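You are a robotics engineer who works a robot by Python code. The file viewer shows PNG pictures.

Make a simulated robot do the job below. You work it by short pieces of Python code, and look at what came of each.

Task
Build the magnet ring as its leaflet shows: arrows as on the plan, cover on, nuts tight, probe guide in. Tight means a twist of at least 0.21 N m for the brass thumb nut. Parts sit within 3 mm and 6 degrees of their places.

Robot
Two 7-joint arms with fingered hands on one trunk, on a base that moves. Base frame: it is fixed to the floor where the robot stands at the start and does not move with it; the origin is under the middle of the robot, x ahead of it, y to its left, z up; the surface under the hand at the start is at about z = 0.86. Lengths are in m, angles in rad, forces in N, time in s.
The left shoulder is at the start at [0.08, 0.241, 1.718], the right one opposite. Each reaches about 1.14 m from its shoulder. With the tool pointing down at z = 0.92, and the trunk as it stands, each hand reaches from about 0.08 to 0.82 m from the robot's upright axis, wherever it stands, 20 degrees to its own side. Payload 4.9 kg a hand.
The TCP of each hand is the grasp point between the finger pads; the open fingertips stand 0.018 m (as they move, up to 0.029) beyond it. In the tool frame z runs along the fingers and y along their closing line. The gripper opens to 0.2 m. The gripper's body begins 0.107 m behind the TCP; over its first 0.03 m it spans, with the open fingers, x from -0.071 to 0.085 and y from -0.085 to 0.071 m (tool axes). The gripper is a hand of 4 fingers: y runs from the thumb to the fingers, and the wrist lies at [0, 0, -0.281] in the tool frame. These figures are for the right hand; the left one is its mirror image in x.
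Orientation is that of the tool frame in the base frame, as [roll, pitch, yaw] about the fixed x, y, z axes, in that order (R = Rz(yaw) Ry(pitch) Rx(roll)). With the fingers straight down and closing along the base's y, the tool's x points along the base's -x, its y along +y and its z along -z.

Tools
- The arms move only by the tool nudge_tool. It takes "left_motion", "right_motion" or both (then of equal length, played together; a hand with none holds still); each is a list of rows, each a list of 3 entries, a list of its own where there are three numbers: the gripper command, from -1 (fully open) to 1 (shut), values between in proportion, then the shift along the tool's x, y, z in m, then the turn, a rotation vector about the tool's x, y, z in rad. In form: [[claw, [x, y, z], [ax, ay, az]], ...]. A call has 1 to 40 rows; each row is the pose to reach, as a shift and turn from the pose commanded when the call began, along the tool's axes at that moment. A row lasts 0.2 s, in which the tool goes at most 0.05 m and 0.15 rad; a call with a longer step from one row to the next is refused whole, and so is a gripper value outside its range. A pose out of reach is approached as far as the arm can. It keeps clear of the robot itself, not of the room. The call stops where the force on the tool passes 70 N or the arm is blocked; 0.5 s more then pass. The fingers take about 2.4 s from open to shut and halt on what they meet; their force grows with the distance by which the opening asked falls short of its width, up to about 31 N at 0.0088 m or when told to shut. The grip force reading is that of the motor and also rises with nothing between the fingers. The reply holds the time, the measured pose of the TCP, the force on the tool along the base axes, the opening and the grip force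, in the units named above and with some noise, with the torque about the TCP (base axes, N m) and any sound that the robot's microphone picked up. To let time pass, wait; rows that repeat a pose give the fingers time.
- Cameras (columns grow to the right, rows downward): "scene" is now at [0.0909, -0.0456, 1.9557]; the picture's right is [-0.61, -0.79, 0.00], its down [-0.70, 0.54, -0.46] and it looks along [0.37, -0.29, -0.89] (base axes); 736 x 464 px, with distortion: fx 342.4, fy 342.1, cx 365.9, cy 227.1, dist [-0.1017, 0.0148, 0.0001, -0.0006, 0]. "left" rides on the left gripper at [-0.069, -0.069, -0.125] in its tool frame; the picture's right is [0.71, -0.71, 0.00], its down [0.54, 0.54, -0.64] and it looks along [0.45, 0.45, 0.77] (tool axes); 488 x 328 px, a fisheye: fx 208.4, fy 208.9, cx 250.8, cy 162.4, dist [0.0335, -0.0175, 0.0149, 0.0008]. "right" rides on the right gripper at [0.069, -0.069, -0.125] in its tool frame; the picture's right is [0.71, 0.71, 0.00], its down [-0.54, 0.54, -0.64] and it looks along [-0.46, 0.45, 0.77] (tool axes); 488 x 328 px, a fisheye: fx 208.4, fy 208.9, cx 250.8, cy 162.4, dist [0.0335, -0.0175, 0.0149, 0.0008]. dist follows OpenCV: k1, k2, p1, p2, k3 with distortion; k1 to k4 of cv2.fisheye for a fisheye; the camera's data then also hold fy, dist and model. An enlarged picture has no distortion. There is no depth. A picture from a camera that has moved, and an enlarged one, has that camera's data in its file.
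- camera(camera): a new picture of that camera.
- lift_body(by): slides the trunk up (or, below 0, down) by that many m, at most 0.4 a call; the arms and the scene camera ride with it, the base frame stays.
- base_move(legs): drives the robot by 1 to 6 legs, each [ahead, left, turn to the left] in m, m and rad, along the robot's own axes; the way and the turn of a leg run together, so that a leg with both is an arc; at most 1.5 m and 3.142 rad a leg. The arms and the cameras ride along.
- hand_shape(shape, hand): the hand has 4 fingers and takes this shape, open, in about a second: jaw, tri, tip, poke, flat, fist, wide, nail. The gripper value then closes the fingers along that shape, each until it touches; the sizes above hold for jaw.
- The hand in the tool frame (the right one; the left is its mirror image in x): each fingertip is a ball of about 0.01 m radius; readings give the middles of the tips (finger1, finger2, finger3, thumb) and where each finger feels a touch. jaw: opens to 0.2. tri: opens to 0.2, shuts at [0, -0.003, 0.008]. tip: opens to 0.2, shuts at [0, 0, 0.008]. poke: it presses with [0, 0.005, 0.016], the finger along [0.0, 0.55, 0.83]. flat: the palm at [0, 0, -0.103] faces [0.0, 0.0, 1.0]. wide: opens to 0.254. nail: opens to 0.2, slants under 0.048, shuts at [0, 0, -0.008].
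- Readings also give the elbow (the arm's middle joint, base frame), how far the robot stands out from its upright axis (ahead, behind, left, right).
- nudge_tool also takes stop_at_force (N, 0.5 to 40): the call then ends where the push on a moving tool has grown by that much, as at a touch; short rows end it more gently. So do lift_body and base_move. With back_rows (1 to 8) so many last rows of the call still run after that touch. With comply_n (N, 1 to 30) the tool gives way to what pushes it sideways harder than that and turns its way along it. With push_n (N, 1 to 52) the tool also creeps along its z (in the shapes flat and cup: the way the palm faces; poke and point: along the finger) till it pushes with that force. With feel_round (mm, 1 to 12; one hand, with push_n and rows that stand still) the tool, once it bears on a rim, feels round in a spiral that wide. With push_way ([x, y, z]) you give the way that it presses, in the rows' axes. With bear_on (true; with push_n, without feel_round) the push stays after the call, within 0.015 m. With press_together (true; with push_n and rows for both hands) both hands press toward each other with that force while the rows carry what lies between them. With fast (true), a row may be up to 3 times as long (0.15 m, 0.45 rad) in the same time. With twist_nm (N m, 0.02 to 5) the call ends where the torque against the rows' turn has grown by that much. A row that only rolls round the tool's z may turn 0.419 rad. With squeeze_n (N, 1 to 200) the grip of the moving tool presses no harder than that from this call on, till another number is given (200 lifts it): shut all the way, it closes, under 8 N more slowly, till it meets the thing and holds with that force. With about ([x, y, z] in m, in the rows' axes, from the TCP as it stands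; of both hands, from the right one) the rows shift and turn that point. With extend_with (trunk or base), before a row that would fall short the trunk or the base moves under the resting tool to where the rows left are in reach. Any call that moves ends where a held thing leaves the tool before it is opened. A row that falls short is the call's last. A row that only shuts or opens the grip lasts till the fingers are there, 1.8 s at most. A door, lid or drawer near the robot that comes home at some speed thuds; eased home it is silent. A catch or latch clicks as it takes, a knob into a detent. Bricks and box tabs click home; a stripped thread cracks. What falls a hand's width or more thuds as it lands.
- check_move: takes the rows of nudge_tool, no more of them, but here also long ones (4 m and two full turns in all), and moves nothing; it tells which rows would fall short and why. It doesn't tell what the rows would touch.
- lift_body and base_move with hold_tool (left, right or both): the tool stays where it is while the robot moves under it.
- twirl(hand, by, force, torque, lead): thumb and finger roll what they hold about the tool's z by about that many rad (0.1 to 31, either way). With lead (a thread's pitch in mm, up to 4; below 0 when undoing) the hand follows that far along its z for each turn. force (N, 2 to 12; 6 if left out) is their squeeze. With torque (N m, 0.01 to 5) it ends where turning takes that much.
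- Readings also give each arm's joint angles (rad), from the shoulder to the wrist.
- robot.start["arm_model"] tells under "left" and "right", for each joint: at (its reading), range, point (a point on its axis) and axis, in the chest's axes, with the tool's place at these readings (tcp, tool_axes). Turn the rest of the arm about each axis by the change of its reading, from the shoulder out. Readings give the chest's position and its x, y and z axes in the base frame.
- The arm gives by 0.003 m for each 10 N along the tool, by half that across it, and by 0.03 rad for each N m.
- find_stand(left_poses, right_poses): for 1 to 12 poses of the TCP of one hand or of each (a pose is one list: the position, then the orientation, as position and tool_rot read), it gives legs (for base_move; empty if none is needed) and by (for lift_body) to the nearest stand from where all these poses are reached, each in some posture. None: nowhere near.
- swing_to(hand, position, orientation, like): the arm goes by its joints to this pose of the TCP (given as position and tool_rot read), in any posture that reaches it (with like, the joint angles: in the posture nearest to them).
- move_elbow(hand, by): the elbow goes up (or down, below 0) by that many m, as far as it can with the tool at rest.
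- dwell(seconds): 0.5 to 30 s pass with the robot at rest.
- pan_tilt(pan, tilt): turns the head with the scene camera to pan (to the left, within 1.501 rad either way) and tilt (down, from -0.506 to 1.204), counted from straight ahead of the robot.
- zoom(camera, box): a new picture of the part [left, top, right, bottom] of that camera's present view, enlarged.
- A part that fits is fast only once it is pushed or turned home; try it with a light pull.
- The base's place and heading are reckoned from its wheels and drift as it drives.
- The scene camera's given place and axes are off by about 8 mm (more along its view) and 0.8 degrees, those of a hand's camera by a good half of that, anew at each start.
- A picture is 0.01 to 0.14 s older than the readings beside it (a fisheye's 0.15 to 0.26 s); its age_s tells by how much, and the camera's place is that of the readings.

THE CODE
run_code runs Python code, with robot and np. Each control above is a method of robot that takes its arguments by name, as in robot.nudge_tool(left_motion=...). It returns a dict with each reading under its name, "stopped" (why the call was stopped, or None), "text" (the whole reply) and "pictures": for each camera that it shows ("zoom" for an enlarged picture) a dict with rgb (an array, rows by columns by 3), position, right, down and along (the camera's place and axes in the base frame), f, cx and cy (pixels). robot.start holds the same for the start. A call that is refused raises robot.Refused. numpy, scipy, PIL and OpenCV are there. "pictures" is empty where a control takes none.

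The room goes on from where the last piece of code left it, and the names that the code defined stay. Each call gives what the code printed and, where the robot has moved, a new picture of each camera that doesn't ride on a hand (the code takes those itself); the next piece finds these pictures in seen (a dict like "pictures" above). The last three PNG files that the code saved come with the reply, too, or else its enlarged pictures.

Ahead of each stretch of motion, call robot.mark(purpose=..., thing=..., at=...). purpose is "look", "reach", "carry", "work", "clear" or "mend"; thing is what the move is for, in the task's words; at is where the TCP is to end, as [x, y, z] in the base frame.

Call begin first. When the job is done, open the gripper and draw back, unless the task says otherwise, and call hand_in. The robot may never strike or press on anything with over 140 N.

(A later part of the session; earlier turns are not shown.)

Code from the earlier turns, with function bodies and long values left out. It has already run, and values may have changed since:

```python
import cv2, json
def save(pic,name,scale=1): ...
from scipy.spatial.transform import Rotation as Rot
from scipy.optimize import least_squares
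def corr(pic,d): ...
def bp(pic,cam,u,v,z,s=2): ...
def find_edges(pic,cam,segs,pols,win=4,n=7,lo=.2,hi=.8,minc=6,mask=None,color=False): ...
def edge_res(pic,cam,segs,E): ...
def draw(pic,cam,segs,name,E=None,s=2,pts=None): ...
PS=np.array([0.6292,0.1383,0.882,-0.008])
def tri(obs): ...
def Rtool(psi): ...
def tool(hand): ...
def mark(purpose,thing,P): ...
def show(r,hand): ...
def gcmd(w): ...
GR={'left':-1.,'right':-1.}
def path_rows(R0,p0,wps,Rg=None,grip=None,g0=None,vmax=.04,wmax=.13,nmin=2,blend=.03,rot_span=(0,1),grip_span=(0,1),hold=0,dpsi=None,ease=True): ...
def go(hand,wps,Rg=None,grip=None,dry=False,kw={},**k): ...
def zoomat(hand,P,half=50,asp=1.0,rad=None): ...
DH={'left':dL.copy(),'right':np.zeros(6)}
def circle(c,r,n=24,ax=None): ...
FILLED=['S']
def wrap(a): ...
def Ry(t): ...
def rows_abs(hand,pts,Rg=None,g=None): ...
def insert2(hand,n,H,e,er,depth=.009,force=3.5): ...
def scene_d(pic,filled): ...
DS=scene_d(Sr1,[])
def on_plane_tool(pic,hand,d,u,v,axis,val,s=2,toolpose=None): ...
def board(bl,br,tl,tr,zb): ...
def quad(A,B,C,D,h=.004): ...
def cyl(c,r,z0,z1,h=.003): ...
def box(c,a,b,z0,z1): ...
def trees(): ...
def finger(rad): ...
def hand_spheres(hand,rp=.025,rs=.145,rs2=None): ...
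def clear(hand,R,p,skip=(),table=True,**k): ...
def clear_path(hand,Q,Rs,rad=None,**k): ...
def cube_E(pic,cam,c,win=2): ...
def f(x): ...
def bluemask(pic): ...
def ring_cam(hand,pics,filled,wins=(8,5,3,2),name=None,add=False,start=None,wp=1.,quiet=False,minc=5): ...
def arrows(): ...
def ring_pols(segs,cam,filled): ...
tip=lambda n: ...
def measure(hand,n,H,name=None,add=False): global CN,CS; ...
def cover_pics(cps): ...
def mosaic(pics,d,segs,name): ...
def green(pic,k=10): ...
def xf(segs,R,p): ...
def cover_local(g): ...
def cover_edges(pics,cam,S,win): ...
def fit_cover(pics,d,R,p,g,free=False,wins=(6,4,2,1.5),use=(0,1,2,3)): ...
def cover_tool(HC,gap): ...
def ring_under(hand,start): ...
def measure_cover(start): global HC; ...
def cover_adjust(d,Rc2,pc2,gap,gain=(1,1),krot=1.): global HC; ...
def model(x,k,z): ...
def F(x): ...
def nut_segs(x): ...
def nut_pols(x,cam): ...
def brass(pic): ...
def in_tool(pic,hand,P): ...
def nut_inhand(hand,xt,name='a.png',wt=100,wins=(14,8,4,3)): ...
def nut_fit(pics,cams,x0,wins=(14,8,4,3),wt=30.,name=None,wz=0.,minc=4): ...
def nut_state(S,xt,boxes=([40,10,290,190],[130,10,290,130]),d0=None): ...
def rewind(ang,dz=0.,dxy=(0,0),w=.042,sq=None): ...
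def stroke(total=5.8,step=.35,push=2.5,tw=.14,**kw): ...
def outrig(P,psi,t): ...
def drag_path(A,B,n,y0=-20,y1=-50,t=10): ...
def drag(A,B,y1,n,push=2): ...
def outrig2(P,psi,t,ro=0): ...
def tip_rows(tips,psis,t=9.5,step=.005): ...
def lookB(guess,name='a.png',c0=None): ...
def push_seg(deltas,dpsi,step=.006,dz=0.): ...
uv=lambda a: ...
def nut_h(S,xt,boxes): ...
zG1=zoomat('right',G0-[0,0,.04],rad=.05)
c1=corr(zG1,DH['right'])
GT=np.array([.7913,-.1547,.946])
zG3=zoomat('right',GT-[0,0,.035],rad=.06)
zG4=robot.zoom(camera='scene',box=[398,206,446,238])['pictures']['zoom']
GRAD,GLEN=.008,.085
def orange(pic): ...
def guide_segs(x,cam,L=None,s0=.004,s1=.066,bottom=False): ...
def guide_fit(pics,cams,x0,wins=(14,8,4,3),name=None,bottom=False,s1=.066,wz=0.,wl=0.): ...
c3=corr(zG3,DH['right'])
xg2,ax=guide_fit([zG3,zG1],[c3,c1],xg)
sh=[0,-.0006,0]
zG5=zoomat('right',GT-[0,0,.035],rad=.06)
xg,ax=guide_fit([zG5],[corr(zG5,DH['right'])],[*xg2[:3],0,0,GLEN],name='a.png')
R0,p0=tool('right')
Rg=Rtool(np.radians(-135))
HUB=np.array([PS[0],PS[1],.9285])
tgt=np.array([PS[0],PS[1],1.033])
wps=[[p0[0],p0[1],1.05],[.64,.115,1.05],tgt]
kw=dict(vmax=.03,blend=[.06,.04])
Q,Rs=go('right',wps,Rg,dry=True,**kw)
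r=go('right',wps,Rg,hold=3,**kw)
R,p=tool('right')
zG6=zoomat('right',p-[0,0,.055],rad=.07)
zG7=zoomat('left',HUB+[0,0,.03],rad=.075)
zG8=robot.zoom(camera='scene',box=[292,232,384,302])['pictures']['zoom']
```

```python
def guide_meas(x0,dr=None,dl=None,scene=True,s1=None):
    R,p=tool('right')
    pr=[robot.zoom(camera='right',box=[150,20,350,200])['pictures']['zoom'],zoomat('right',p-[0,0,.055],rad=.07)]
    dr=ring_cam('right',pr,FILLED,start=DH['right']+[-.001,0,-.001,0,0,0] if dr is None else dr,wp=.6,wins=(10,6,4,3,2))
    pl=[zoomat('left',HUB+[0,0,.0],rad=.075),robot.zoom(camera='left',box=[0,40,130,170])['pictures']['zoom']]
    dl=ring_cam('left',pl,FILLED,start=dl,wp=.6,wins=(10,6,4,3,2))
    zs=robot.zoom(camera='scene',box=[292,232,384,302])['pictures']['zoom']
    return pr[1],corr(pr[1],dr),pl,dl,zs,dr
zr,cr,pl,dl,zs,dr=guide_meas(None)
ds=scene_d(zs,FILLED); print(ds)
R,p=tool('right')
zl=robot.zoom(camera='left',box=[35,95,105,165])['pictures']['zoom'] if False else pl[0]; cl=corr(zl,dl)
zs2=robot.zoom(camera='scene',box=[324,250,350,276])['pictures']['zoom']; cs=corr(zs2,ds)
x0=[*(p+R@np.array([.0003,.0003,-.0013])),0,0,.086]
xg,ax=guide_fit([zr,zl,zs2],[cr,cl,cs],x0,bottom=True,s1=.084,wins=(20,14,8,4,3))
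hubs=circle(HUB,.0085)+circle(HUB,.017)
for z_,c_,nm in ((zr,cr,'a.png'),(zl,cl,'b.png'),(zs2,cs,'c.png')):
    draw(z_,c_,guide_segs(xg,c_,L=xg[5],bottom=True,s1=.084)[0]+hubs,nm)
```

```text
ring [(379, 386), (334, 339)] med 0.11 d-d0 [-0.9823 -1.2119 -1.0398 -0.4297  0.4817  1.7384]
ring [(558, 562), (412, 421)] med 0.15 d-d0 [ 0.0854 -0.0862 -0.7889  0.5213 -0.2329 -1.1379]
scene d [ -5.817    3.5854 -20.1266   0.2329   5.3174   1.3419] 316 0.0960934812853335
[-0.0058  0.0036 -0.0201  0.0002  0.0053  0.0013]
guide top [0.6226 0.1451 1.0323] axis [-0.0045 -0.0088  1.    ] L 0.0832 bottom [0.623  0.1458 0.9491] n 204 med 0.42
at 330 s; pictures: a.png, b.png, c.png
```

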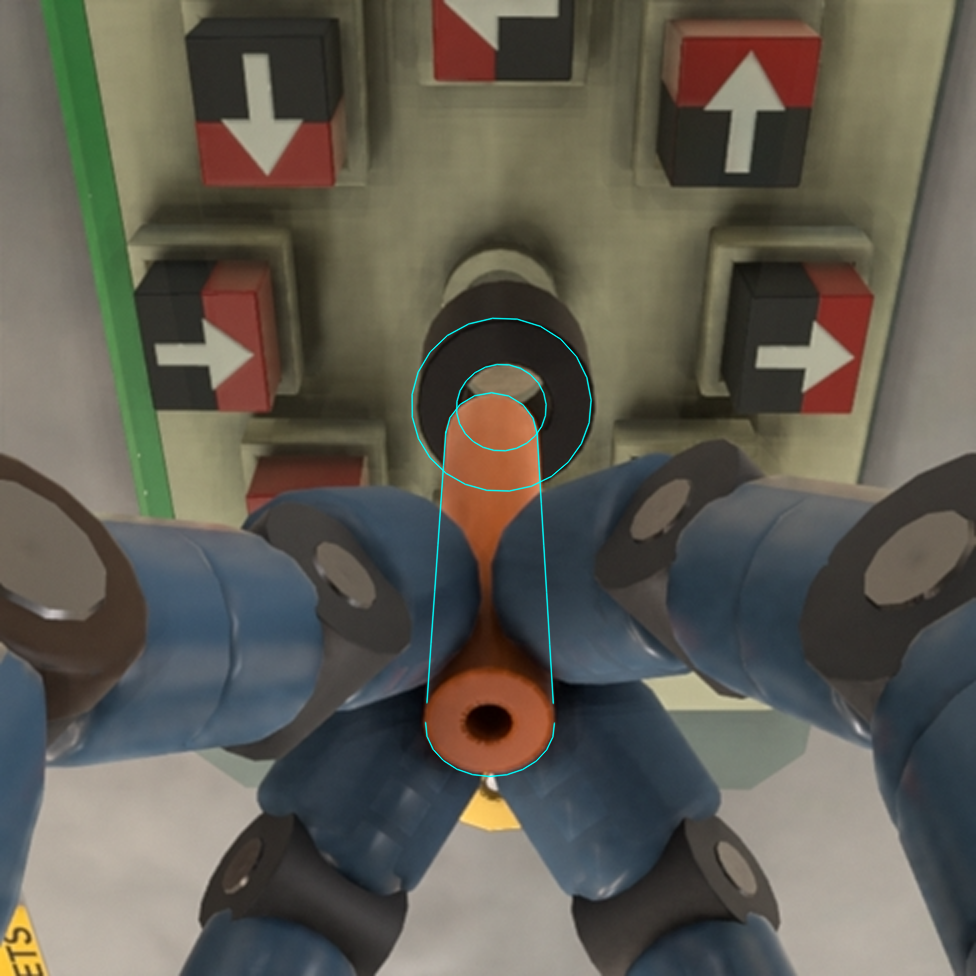

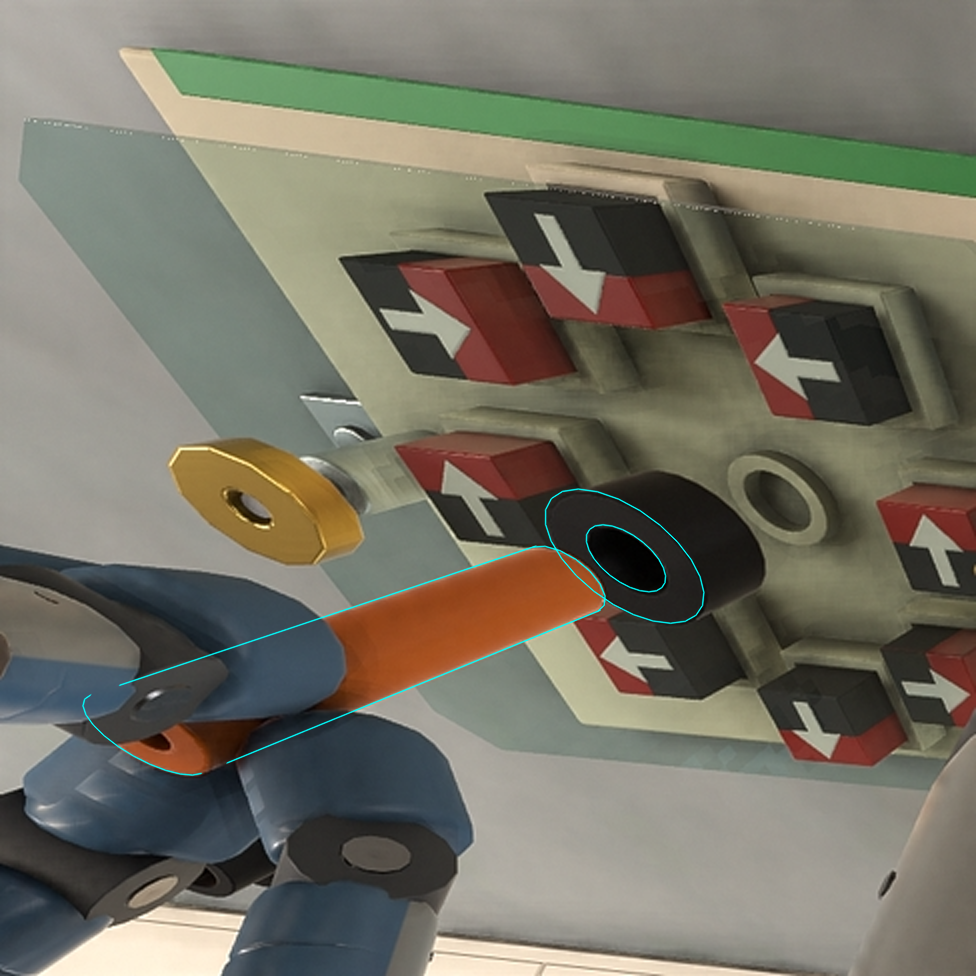

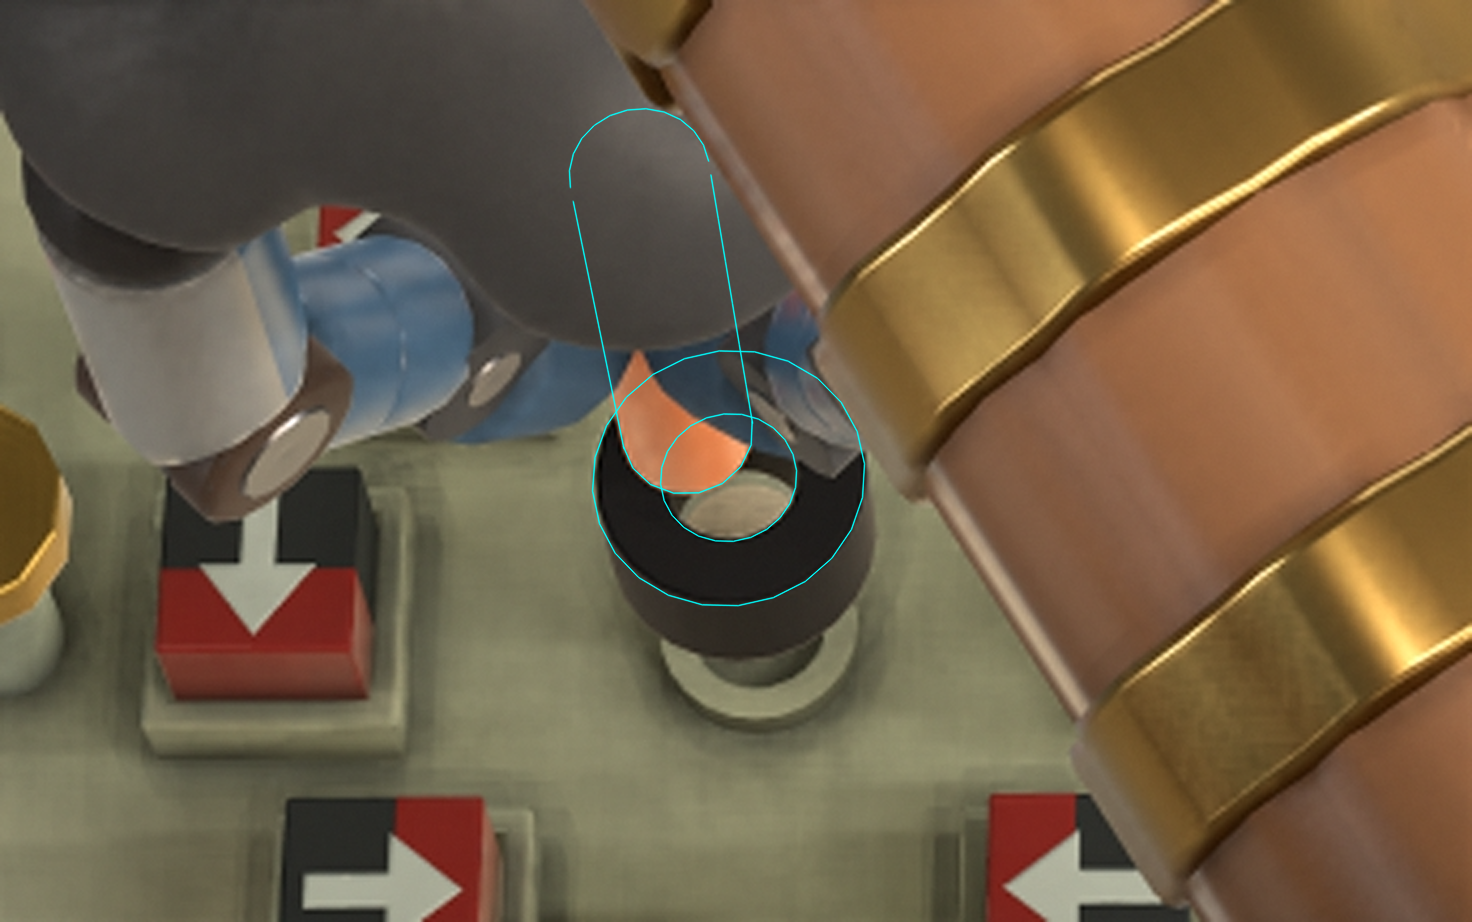

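```python
HUB=np.array([.6255,.1422,.9285])
R0,p0=tool('right'); rv=np.cross(ax,[0,0,1.]); off=np.r_[(HUB-xg[:3])[:2]*.85,0]
rvt=[float(a) for a in R0.T@rv]
rows=[[1.,[float(a) for a in R0.T@(off*k-[0,0,z])],[a*k for a in rvt]] for k,z in ((.5,.003),(1,.008),(1,.012),(1,.014),(1,.014),(1,.014))]
r=robot.nudge_tool(right_motion=rows); show(r,'right')
def guide_now(xg,dr,dl,bottom=True,s1=.084,dz=0):
    zr,cr,pl,dl,zs,dr=guide_meas(None,dr,dl); R,p=tool('right'); zl=pl[0]; cl=corr(zl,dl)
    zs2=robot.zoom(camera='scene',box=[324,250,350,276])['pictures']['zoom']; cs=corr(zs2,ds)
    x0=[*(p+R@np.array([.0003,.0003,-.0013])),0,0,xg[5]]
    xg,ax=guide_fit([zr,zl,zs2],[cr,cl,cs],x0,bottom=bottom,s1=s1,wins=(20,14,8,4,3))
    for z_,c_,nm in ((zr,cr,'a.png'),(zl,cl,'b.png'),(zs2,cs,'c.png')):
        draw(z_,c_,guide_segs(xg,c_,L=xg[5],bottom=True,s1=.084)[0]+circle(HUB,.0085)+circle(HUB,.017),nm)
    print('hub-bottom',(HUB-(xg[:3]-ax*xg[5]))*1e3); return xg,ax,dr,dl
xg,ax,dr,dl=guide_now(xg,dr,dl)
```

```text
t 330.8 stopped: None | p [0.6252 0.142  1.0169] psi -134.79 F [ 0.4198 -0.0611 -0.1   ] M [ 0.016  0.012 -0.02 ] w 0.0125 gf 12.0
    right_fingertips: [[0.0158, 0.0004, 0.0078], [-0.0002, 0.015, 0.0087], [-0.0138, -0.0003, 0.0079], [-0.0004, -0.0154, 0.0072]]
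    right_touch: [[0.0093, -0.0001, 0.0086], [0.001, 0.0086, 0.008], [-0.0075, 0.0008, 0.0076], [0.0006, -0.0079, 0.007]]
    right_joint angles: [-1.279, 0.199, 0.695, 1.545, -0.138, -1.703, 1.354]
    right joints allow a turn about the tool's z of: [1.745, -4.363]
ring [(377, 381), (307, 311)] med 0.12 d-d0 [-1.4202 -0.9951 -1.1566 -0.2172 -0.7012  0.6679]
ring [(560, 564), (413, 424)] med 0.15 d-d0 [-0.0003 -0.0137 -0.8078  0.4578 -0.1259 -1.0533]
guide top [0.625  0.1446 1.0203] axis [0.0012 0.0373 0.9993] L 0.0851 bottom [0.6249 0.1415 0.9352] n 190 med 0.31
hub-bottom [ 0.5657  0.7488 -6.7079]
at 331 s; pictures: scene, a.png, b.png, c.png
```

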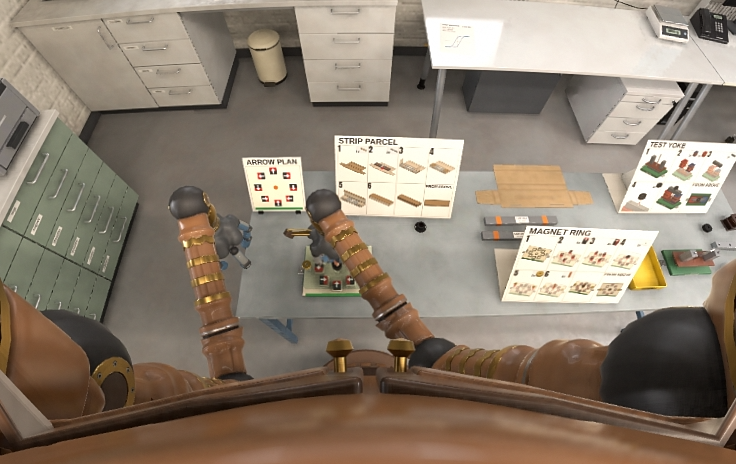

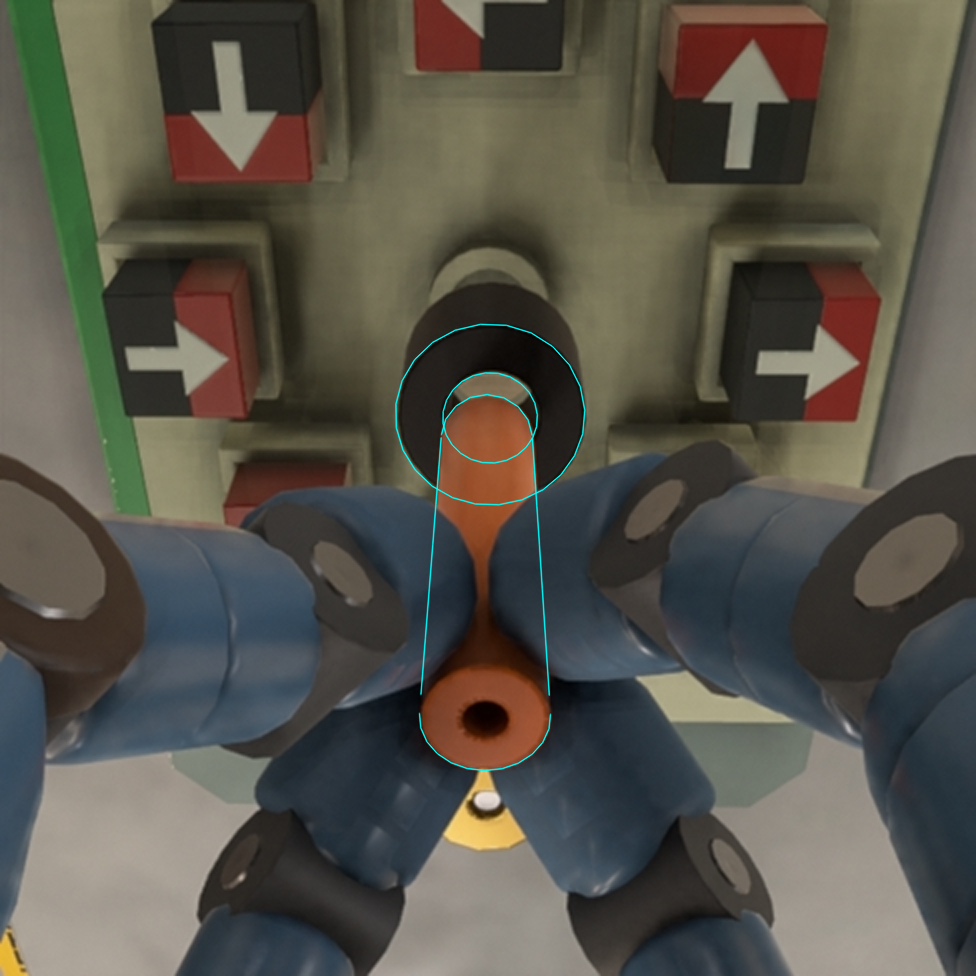

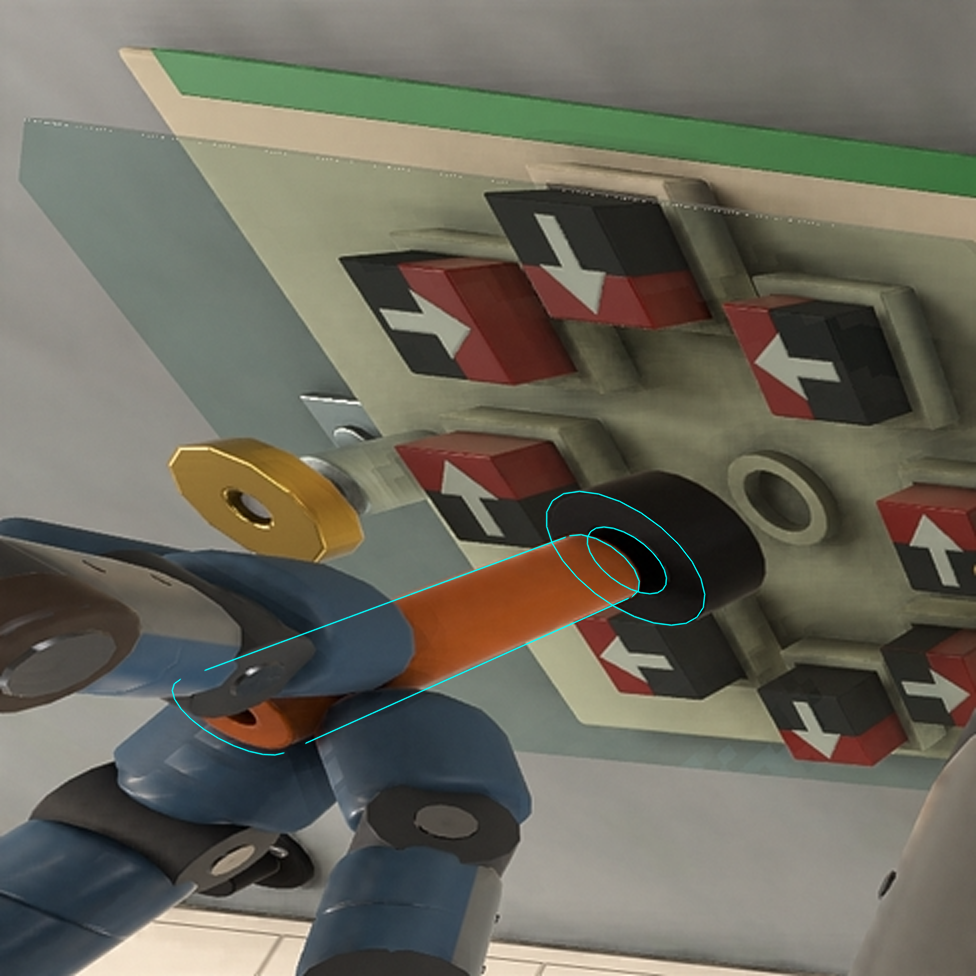

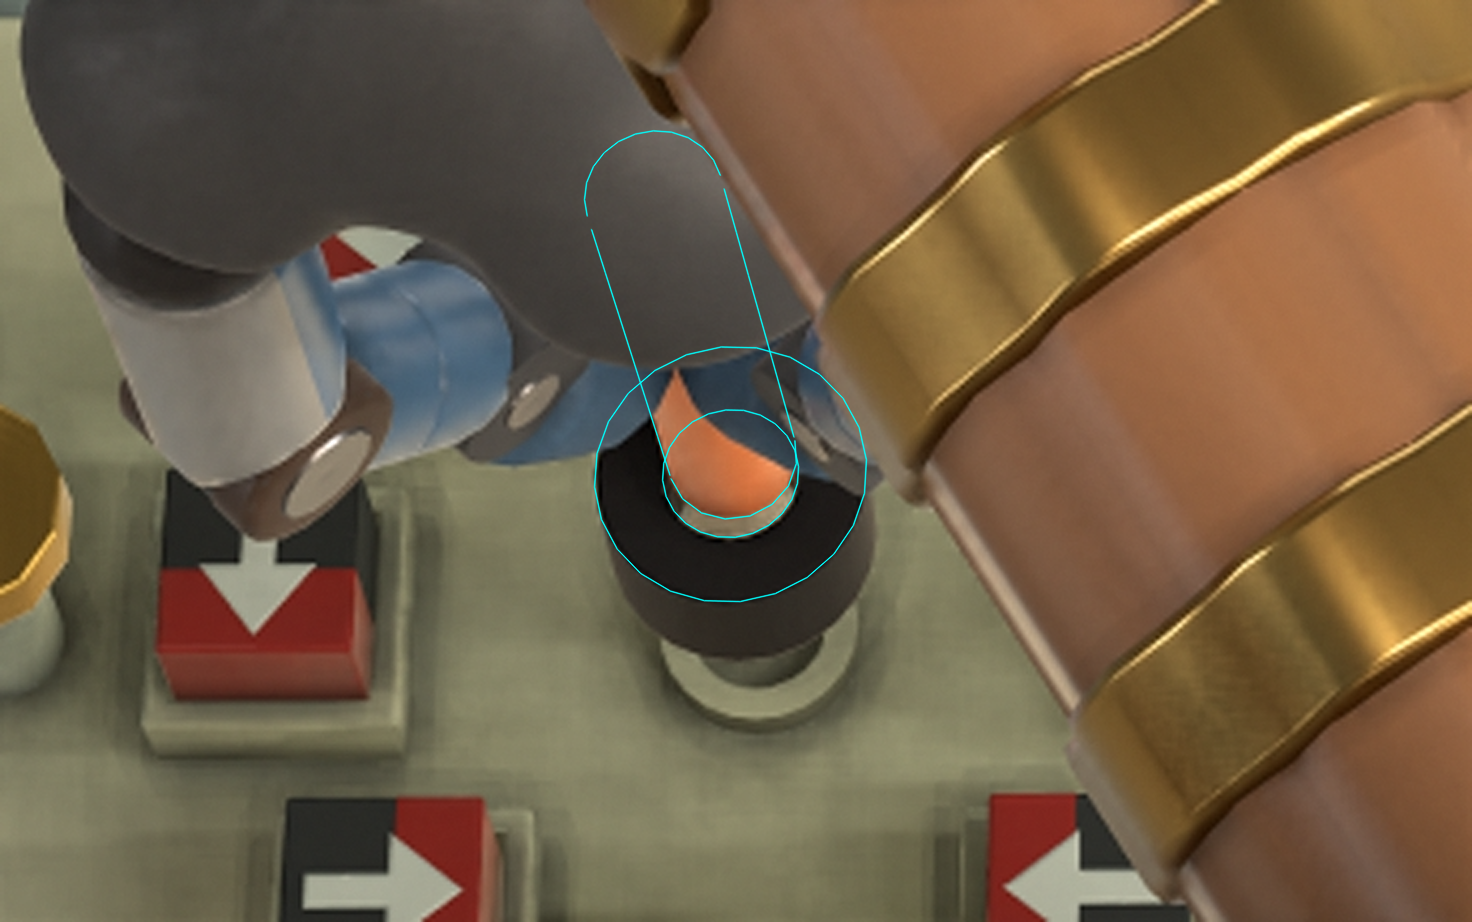

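```python
R0,p0=tool('right'); off=np.array([.0004,.0004,0]); ZG0=p0[2]
zs=[.002,.004,.006,.008,.010,.013,.017]+list(np.arange(.022,.058,.005))+[.060,.062,.064,.066,.068,.070,.072]
rows=[[1.,[float(a) for a in R0.T@(off-[0,0,z])],[0,0,0]] for z in zs]
r=robot.nudge_tool(right_motion=rows,stop_at_force=3.5); show(r,'right')
R,p=tool('right'); print('down',(ZG0-p[2])*1e3)
zl=zoomat('left',[PS[0],PS[1],.90],rad=.05); save(zl,'b.png',2)
zr=zoomat('right',[PS[0],PS[1],.91],rad=.05); save(zr,'a.png',2)
zs2=robot.zoom(camera='scene',box=[324,250,350,276])['pictures']['zoom']; save(zs2,'c.png',1)
```

```text
t 335.4 stopped: stopped in row 20 (right hand): the force on the tool changed by as much as was asked; the commanded pose now lies on the row's line, as far along as the tool got | p [0.6263 0.1418 0.9525] psi -134.79 F [-0.042  -0.7799  0.5   ] M [-0.012  0.016  0.   ] w 0.013 gf 11.4
    right_fingertips: [[0.0158, 0.0004, 0.0078], [0.0014, 0.0152, 0.0087], [-0.0138, -0.0003, 0.0079], [-0.0004, -0.0154, 0.0072]]
    right_touch: [[0.0084, -0.001, 0.0079], [0.0005, 0.008, 0.0076], [-0.0065, -0.0006, 0.0082], [0.0012, -0.0084, 0.0074]]
    right_joint angles: [-1.292, 0.215, 0.742, 1.379, -0.155, -1.545, 1.344]
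    right joints allow a turn about the tool's z of: [1.745, -4.363]
    stopped in row 20 (right hand): the force on the tool changed by as much as was asked; the commanded pose now lies on the row's line, as far along as the tool got
down 63.40527816412833
at 335 s; pictures: scene, b.png, a.png, c.png
```

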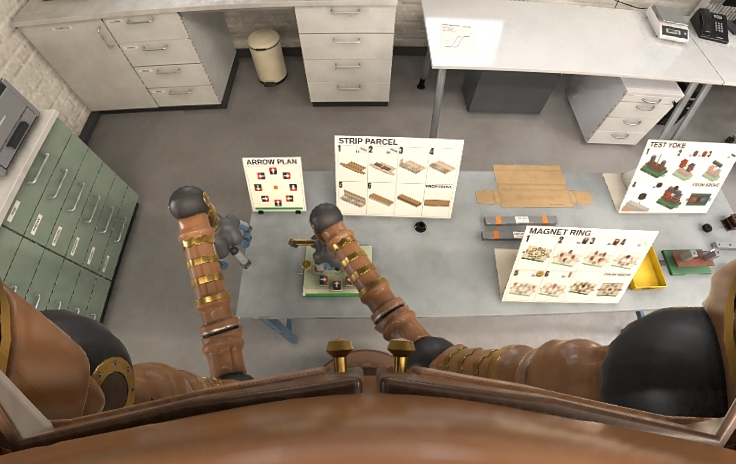

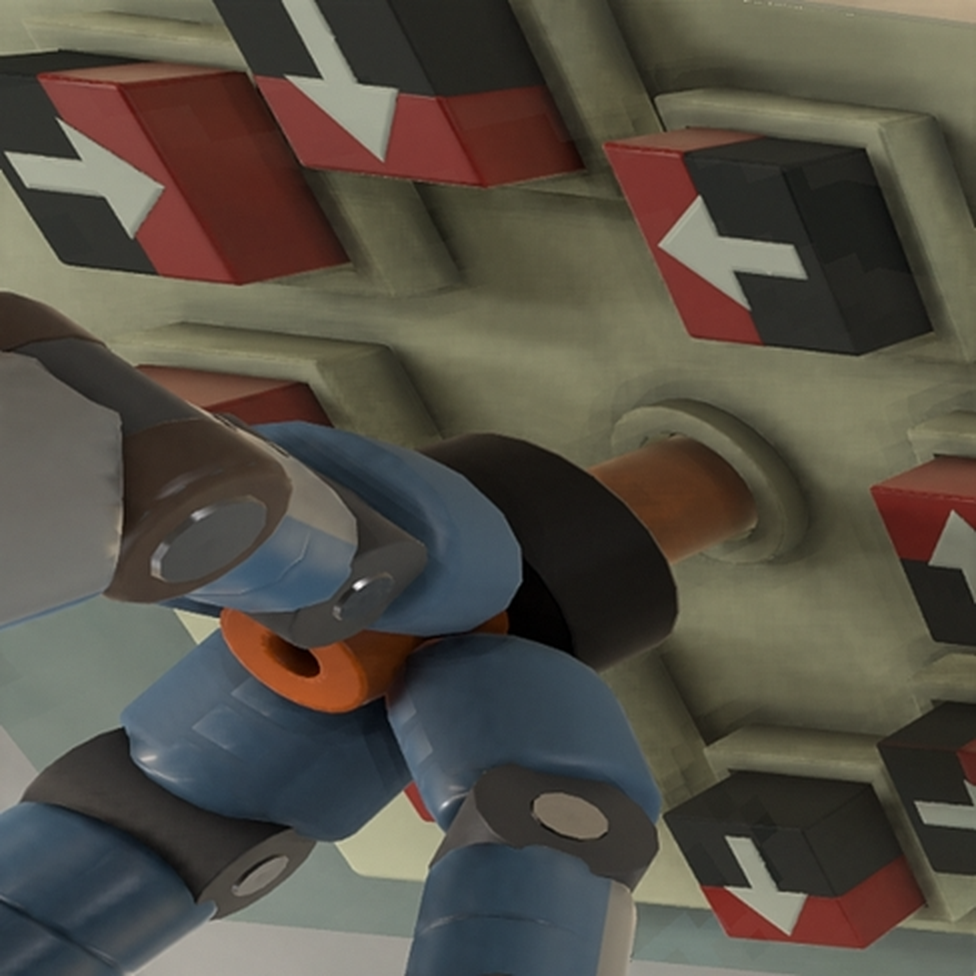

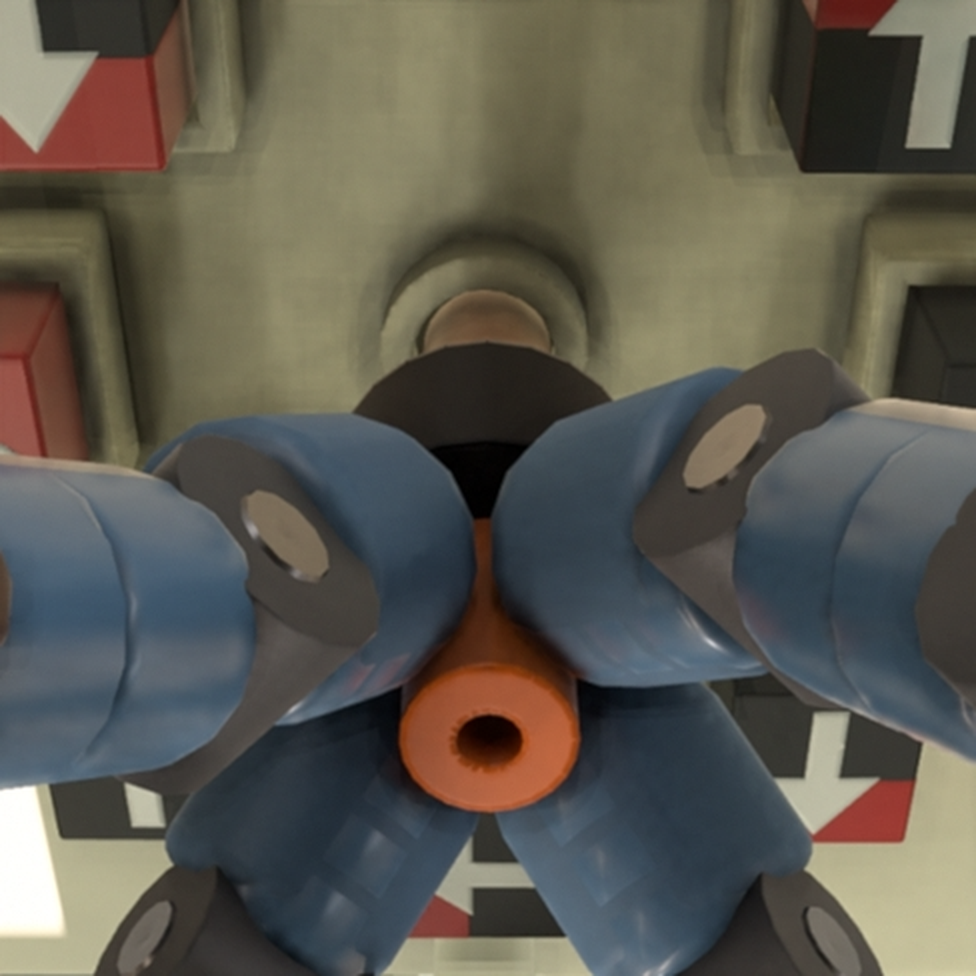

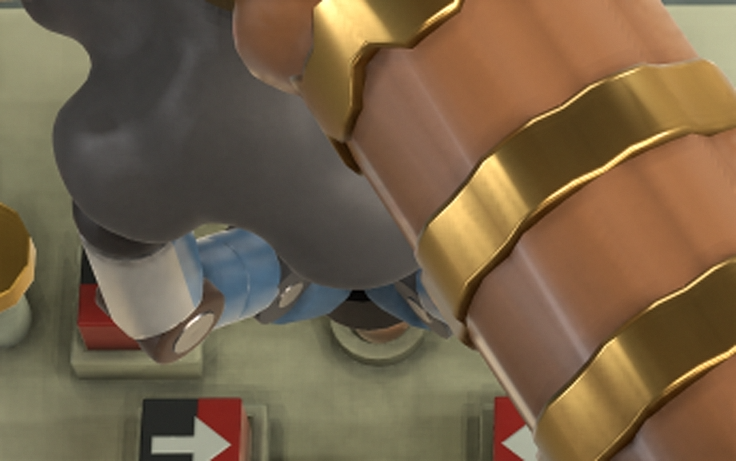

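```python
mark('work','probe guide',[PS[0],PS[1],.951])
r=robot.nudge_tool(right_motion=[[1.,[0,0,0],[0,0,0]]]*6,push_n=8); show(r,'right')
zl2=zoomat('left',[PS[0],PS[1],.90],rad=.05); save(zl2,'b.png',2)
zr2=zoomat('right',[PS[0],PS[1],.91],rad=.05); save(zr2,'a.png',2)
print(zl['cx'],zl['cy'],zl2['cx'],zl2['cy'],zl['f'],zl2['f'])
```

```text
t 337.1 stopped: None | p [0.6268 0.142  0.9514] psi -134.79 F [ 0.8359 -1.6221  6.8   ] M [0.002 0.014 0.   ] w 0.0134 gf 11.7
    right_fingertips: [[0.0158, 0.0004, 0.0078], [0.0001, 0.0145, 0.0074], [-0.0138, -0.0003, 0.0079], [-0.0004, -0.0154, 0.0072]]
    right_touch: [[0.0088, 0.0008, 0.0082], [0.0011, 0.0073, 0.0071], [-0.0067, -0.0004, 0.0084], [0.0012, -0.0077, 0.0074]]
    right_joint angles: [-1.292, 0.215, 0.742, 1.377, -0.155, -1.541, 1.346]
    right joints allow a turn about the tool's z of: [1.745, -4.363]
1173.1 654.5 1173.1 654.5 862.3 862.3
at 337 s; pictures: scene, b.png, a.png
```

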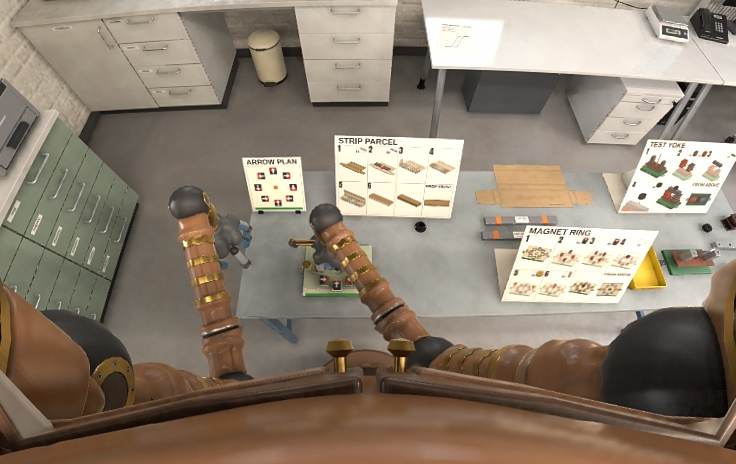

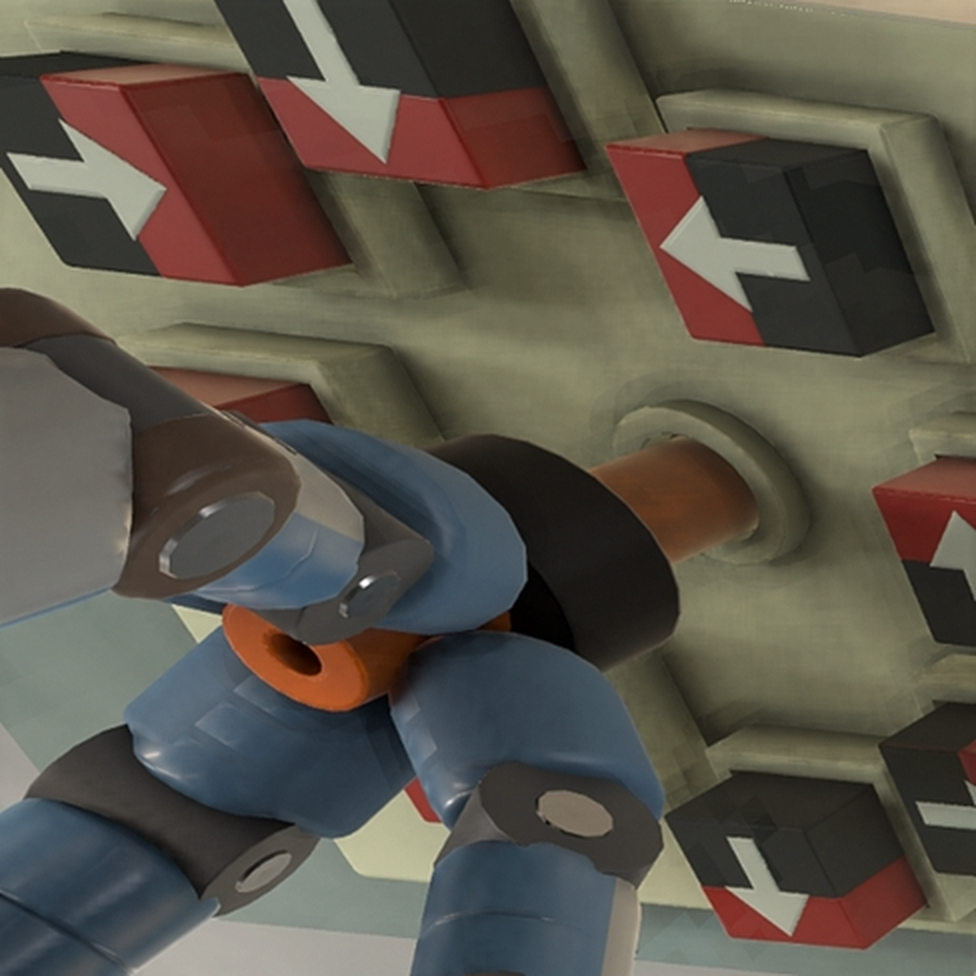

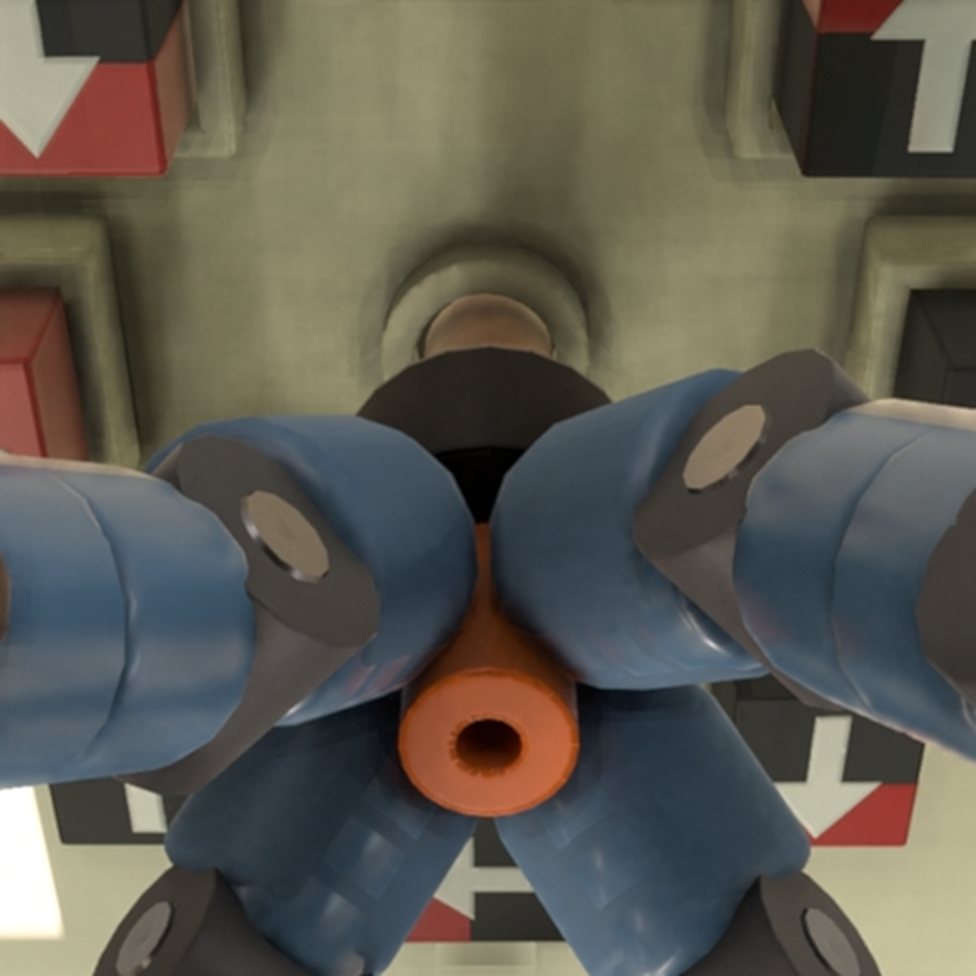

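```python
pr=[robot.zoom(camera='right',box=[130,5,370,200])['pictures']['zoom'],zoomat('right',[PS[0],PS[1]+.03,.9],rad=.07)]
dr2=ring_cam('right',pr,FILLED,start=dr,wp=.6,wins=(10,6,4,3,2))
pl=[zoomat('left',HUB,rad=.075),robot.zoom(camera='left',box=[0,40,130,170])['pictures']['zoom']]
dl2=ring_cam('left',pl,FILLED,start=dl,wp=.6,wins=(10,6,4,3,2))
cr=corr(zr2,dr2); cl=corr(zl2,dl2)
print('top by hole',tri([(zr2,cr,489,746),(zl2,cl,294,655)]))
# top on the bore's axis, from each ray alone
for z_,c_,uv_ in ((zr2,cr,(489,746)),(zl2,cl,(294,655))):
    a=bp(z_,c_,*uv_,.95); b=bp(z_,c_,*uv_,.96); t=((HUB-a)[:2]@(b-a)[:2])/((b-a)[:2]@(b-a)[:2]); print(a+(b-a)*t)
segs=circle(np.array([PS[0],PS[1],.8748]),.0085)+circle(np.array([PS[0],PS[1],.8748]),.0125)+circle(np.array([PS[0],PS[1],.869]),.0125)+circle(np.array([HUB[0],HUB[1],.954]),.008)
draw(zl2,cl,segs,'b.png')
```

```text
ring [(323, 337), (277, 285)] med 0.13 d-d0 [ 0.1909 -2.0662 -0.786   0.1684 -0.4515  3.0126]
ring [(482, 491), (364, 385)] med 0.16 d-d0 [ 0.1588 -0.009  -0.7344  0.7305 -0.3636 -1.1587]
top by hole [0.6259 0.1433 0.9539]
[0.6259 0.1422 0.9525]
[0.6262 0.1425 0.9532]
at 337 s; pictures: b.png
```

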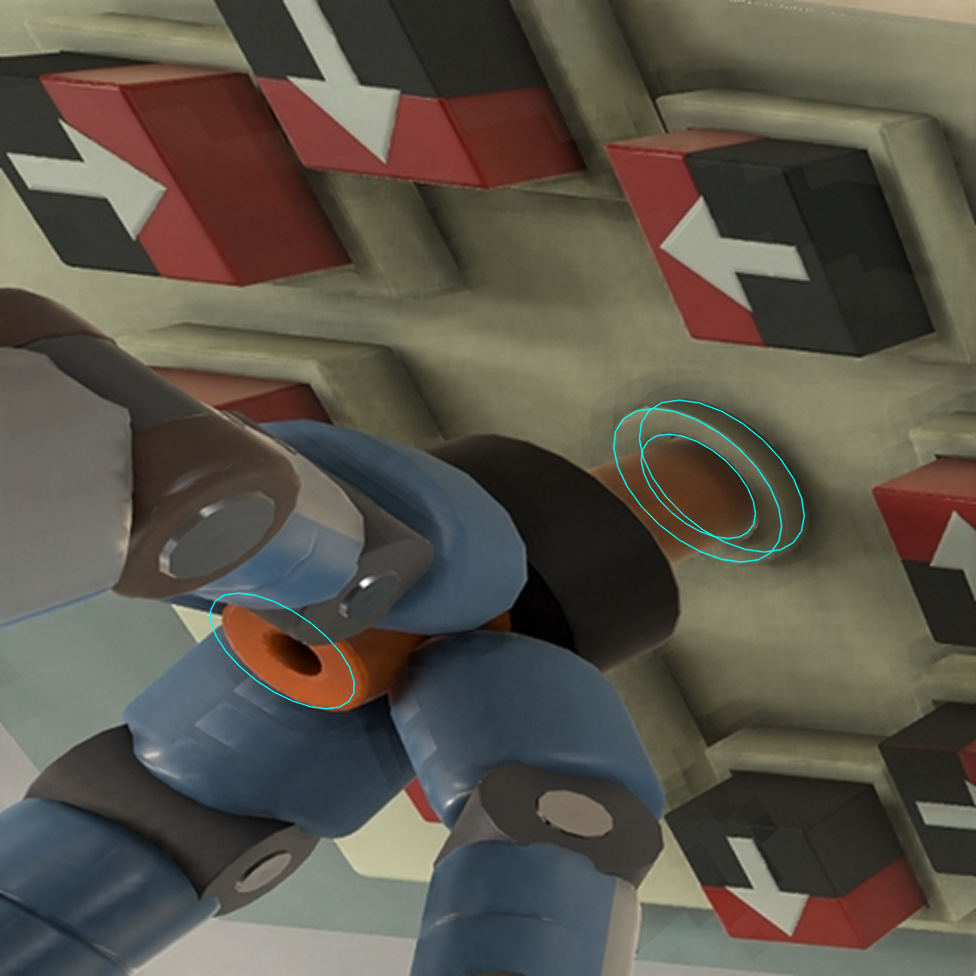

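```python
R0,p0=tool('right'); Pe=np.array([.60,-.17,1.08])
rows,Q,Rs=path_rows(R0,p0,[[p0[0],p0[1],1.05],Pe],Rtool(np.radians(-135)),gcmd(.10),gcmd(.04),vmax=.035,blend=.05,grip_span=(.2,1))
clear_path('right',Q[2:],Rs[2:],rad=lambda i:.03+.03*i/len(Q),rs=.045,skip=('guide',))
mark('clear','probe guide',Pe)
r=robot.nudge_tool(right_motion=[[gcmd(.04),[0,0,0],[0,0,0]]]+rows+[rows[-1]]*2); GR['right']=gcmd(.10); show(r,'right')
zF=robot.zoom(camera='scene',box=[292,238,384,302])['pictures']['zoom']; save(zF,'a.png',2)
zP=robot.zoom(camera='scene',box=[232,150,322,220])['pictures']['zoom']; save(zP,'b.png',1)
zl3=zoomat('left',[PS[0],PS[1],.90],rad=.085); save(zl3,'c.png',2)
```

```text
right {'ring': (44, 's+', 0), 'cover': (20, 'th', 0)}
t 343.2 stopped: None | p [ 0.6013 -0.1677  1.0753] psi -135.19 F [-0.8995  0.2023  0.    ] M [ 0.014 -0.002  0.   ] w 0.0995 gf 0.1
    right_fingertips: [[0.0595, 0.0002, 0.0082], [0.0005, 0.0589, 0.0088], [-0.0588, 0.0004, 0.0085], [-0.0005, -0.06, 0.008]]
    right_joint angles: [-1.143, -0.262, 0.895, 2.028, 0.211, -1.854, 1.11]
    right joints allow a turn about the tool's z of: [2.094, -4.712]
at 343 s; pictures: scene, a.png, b.png, c.png
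```

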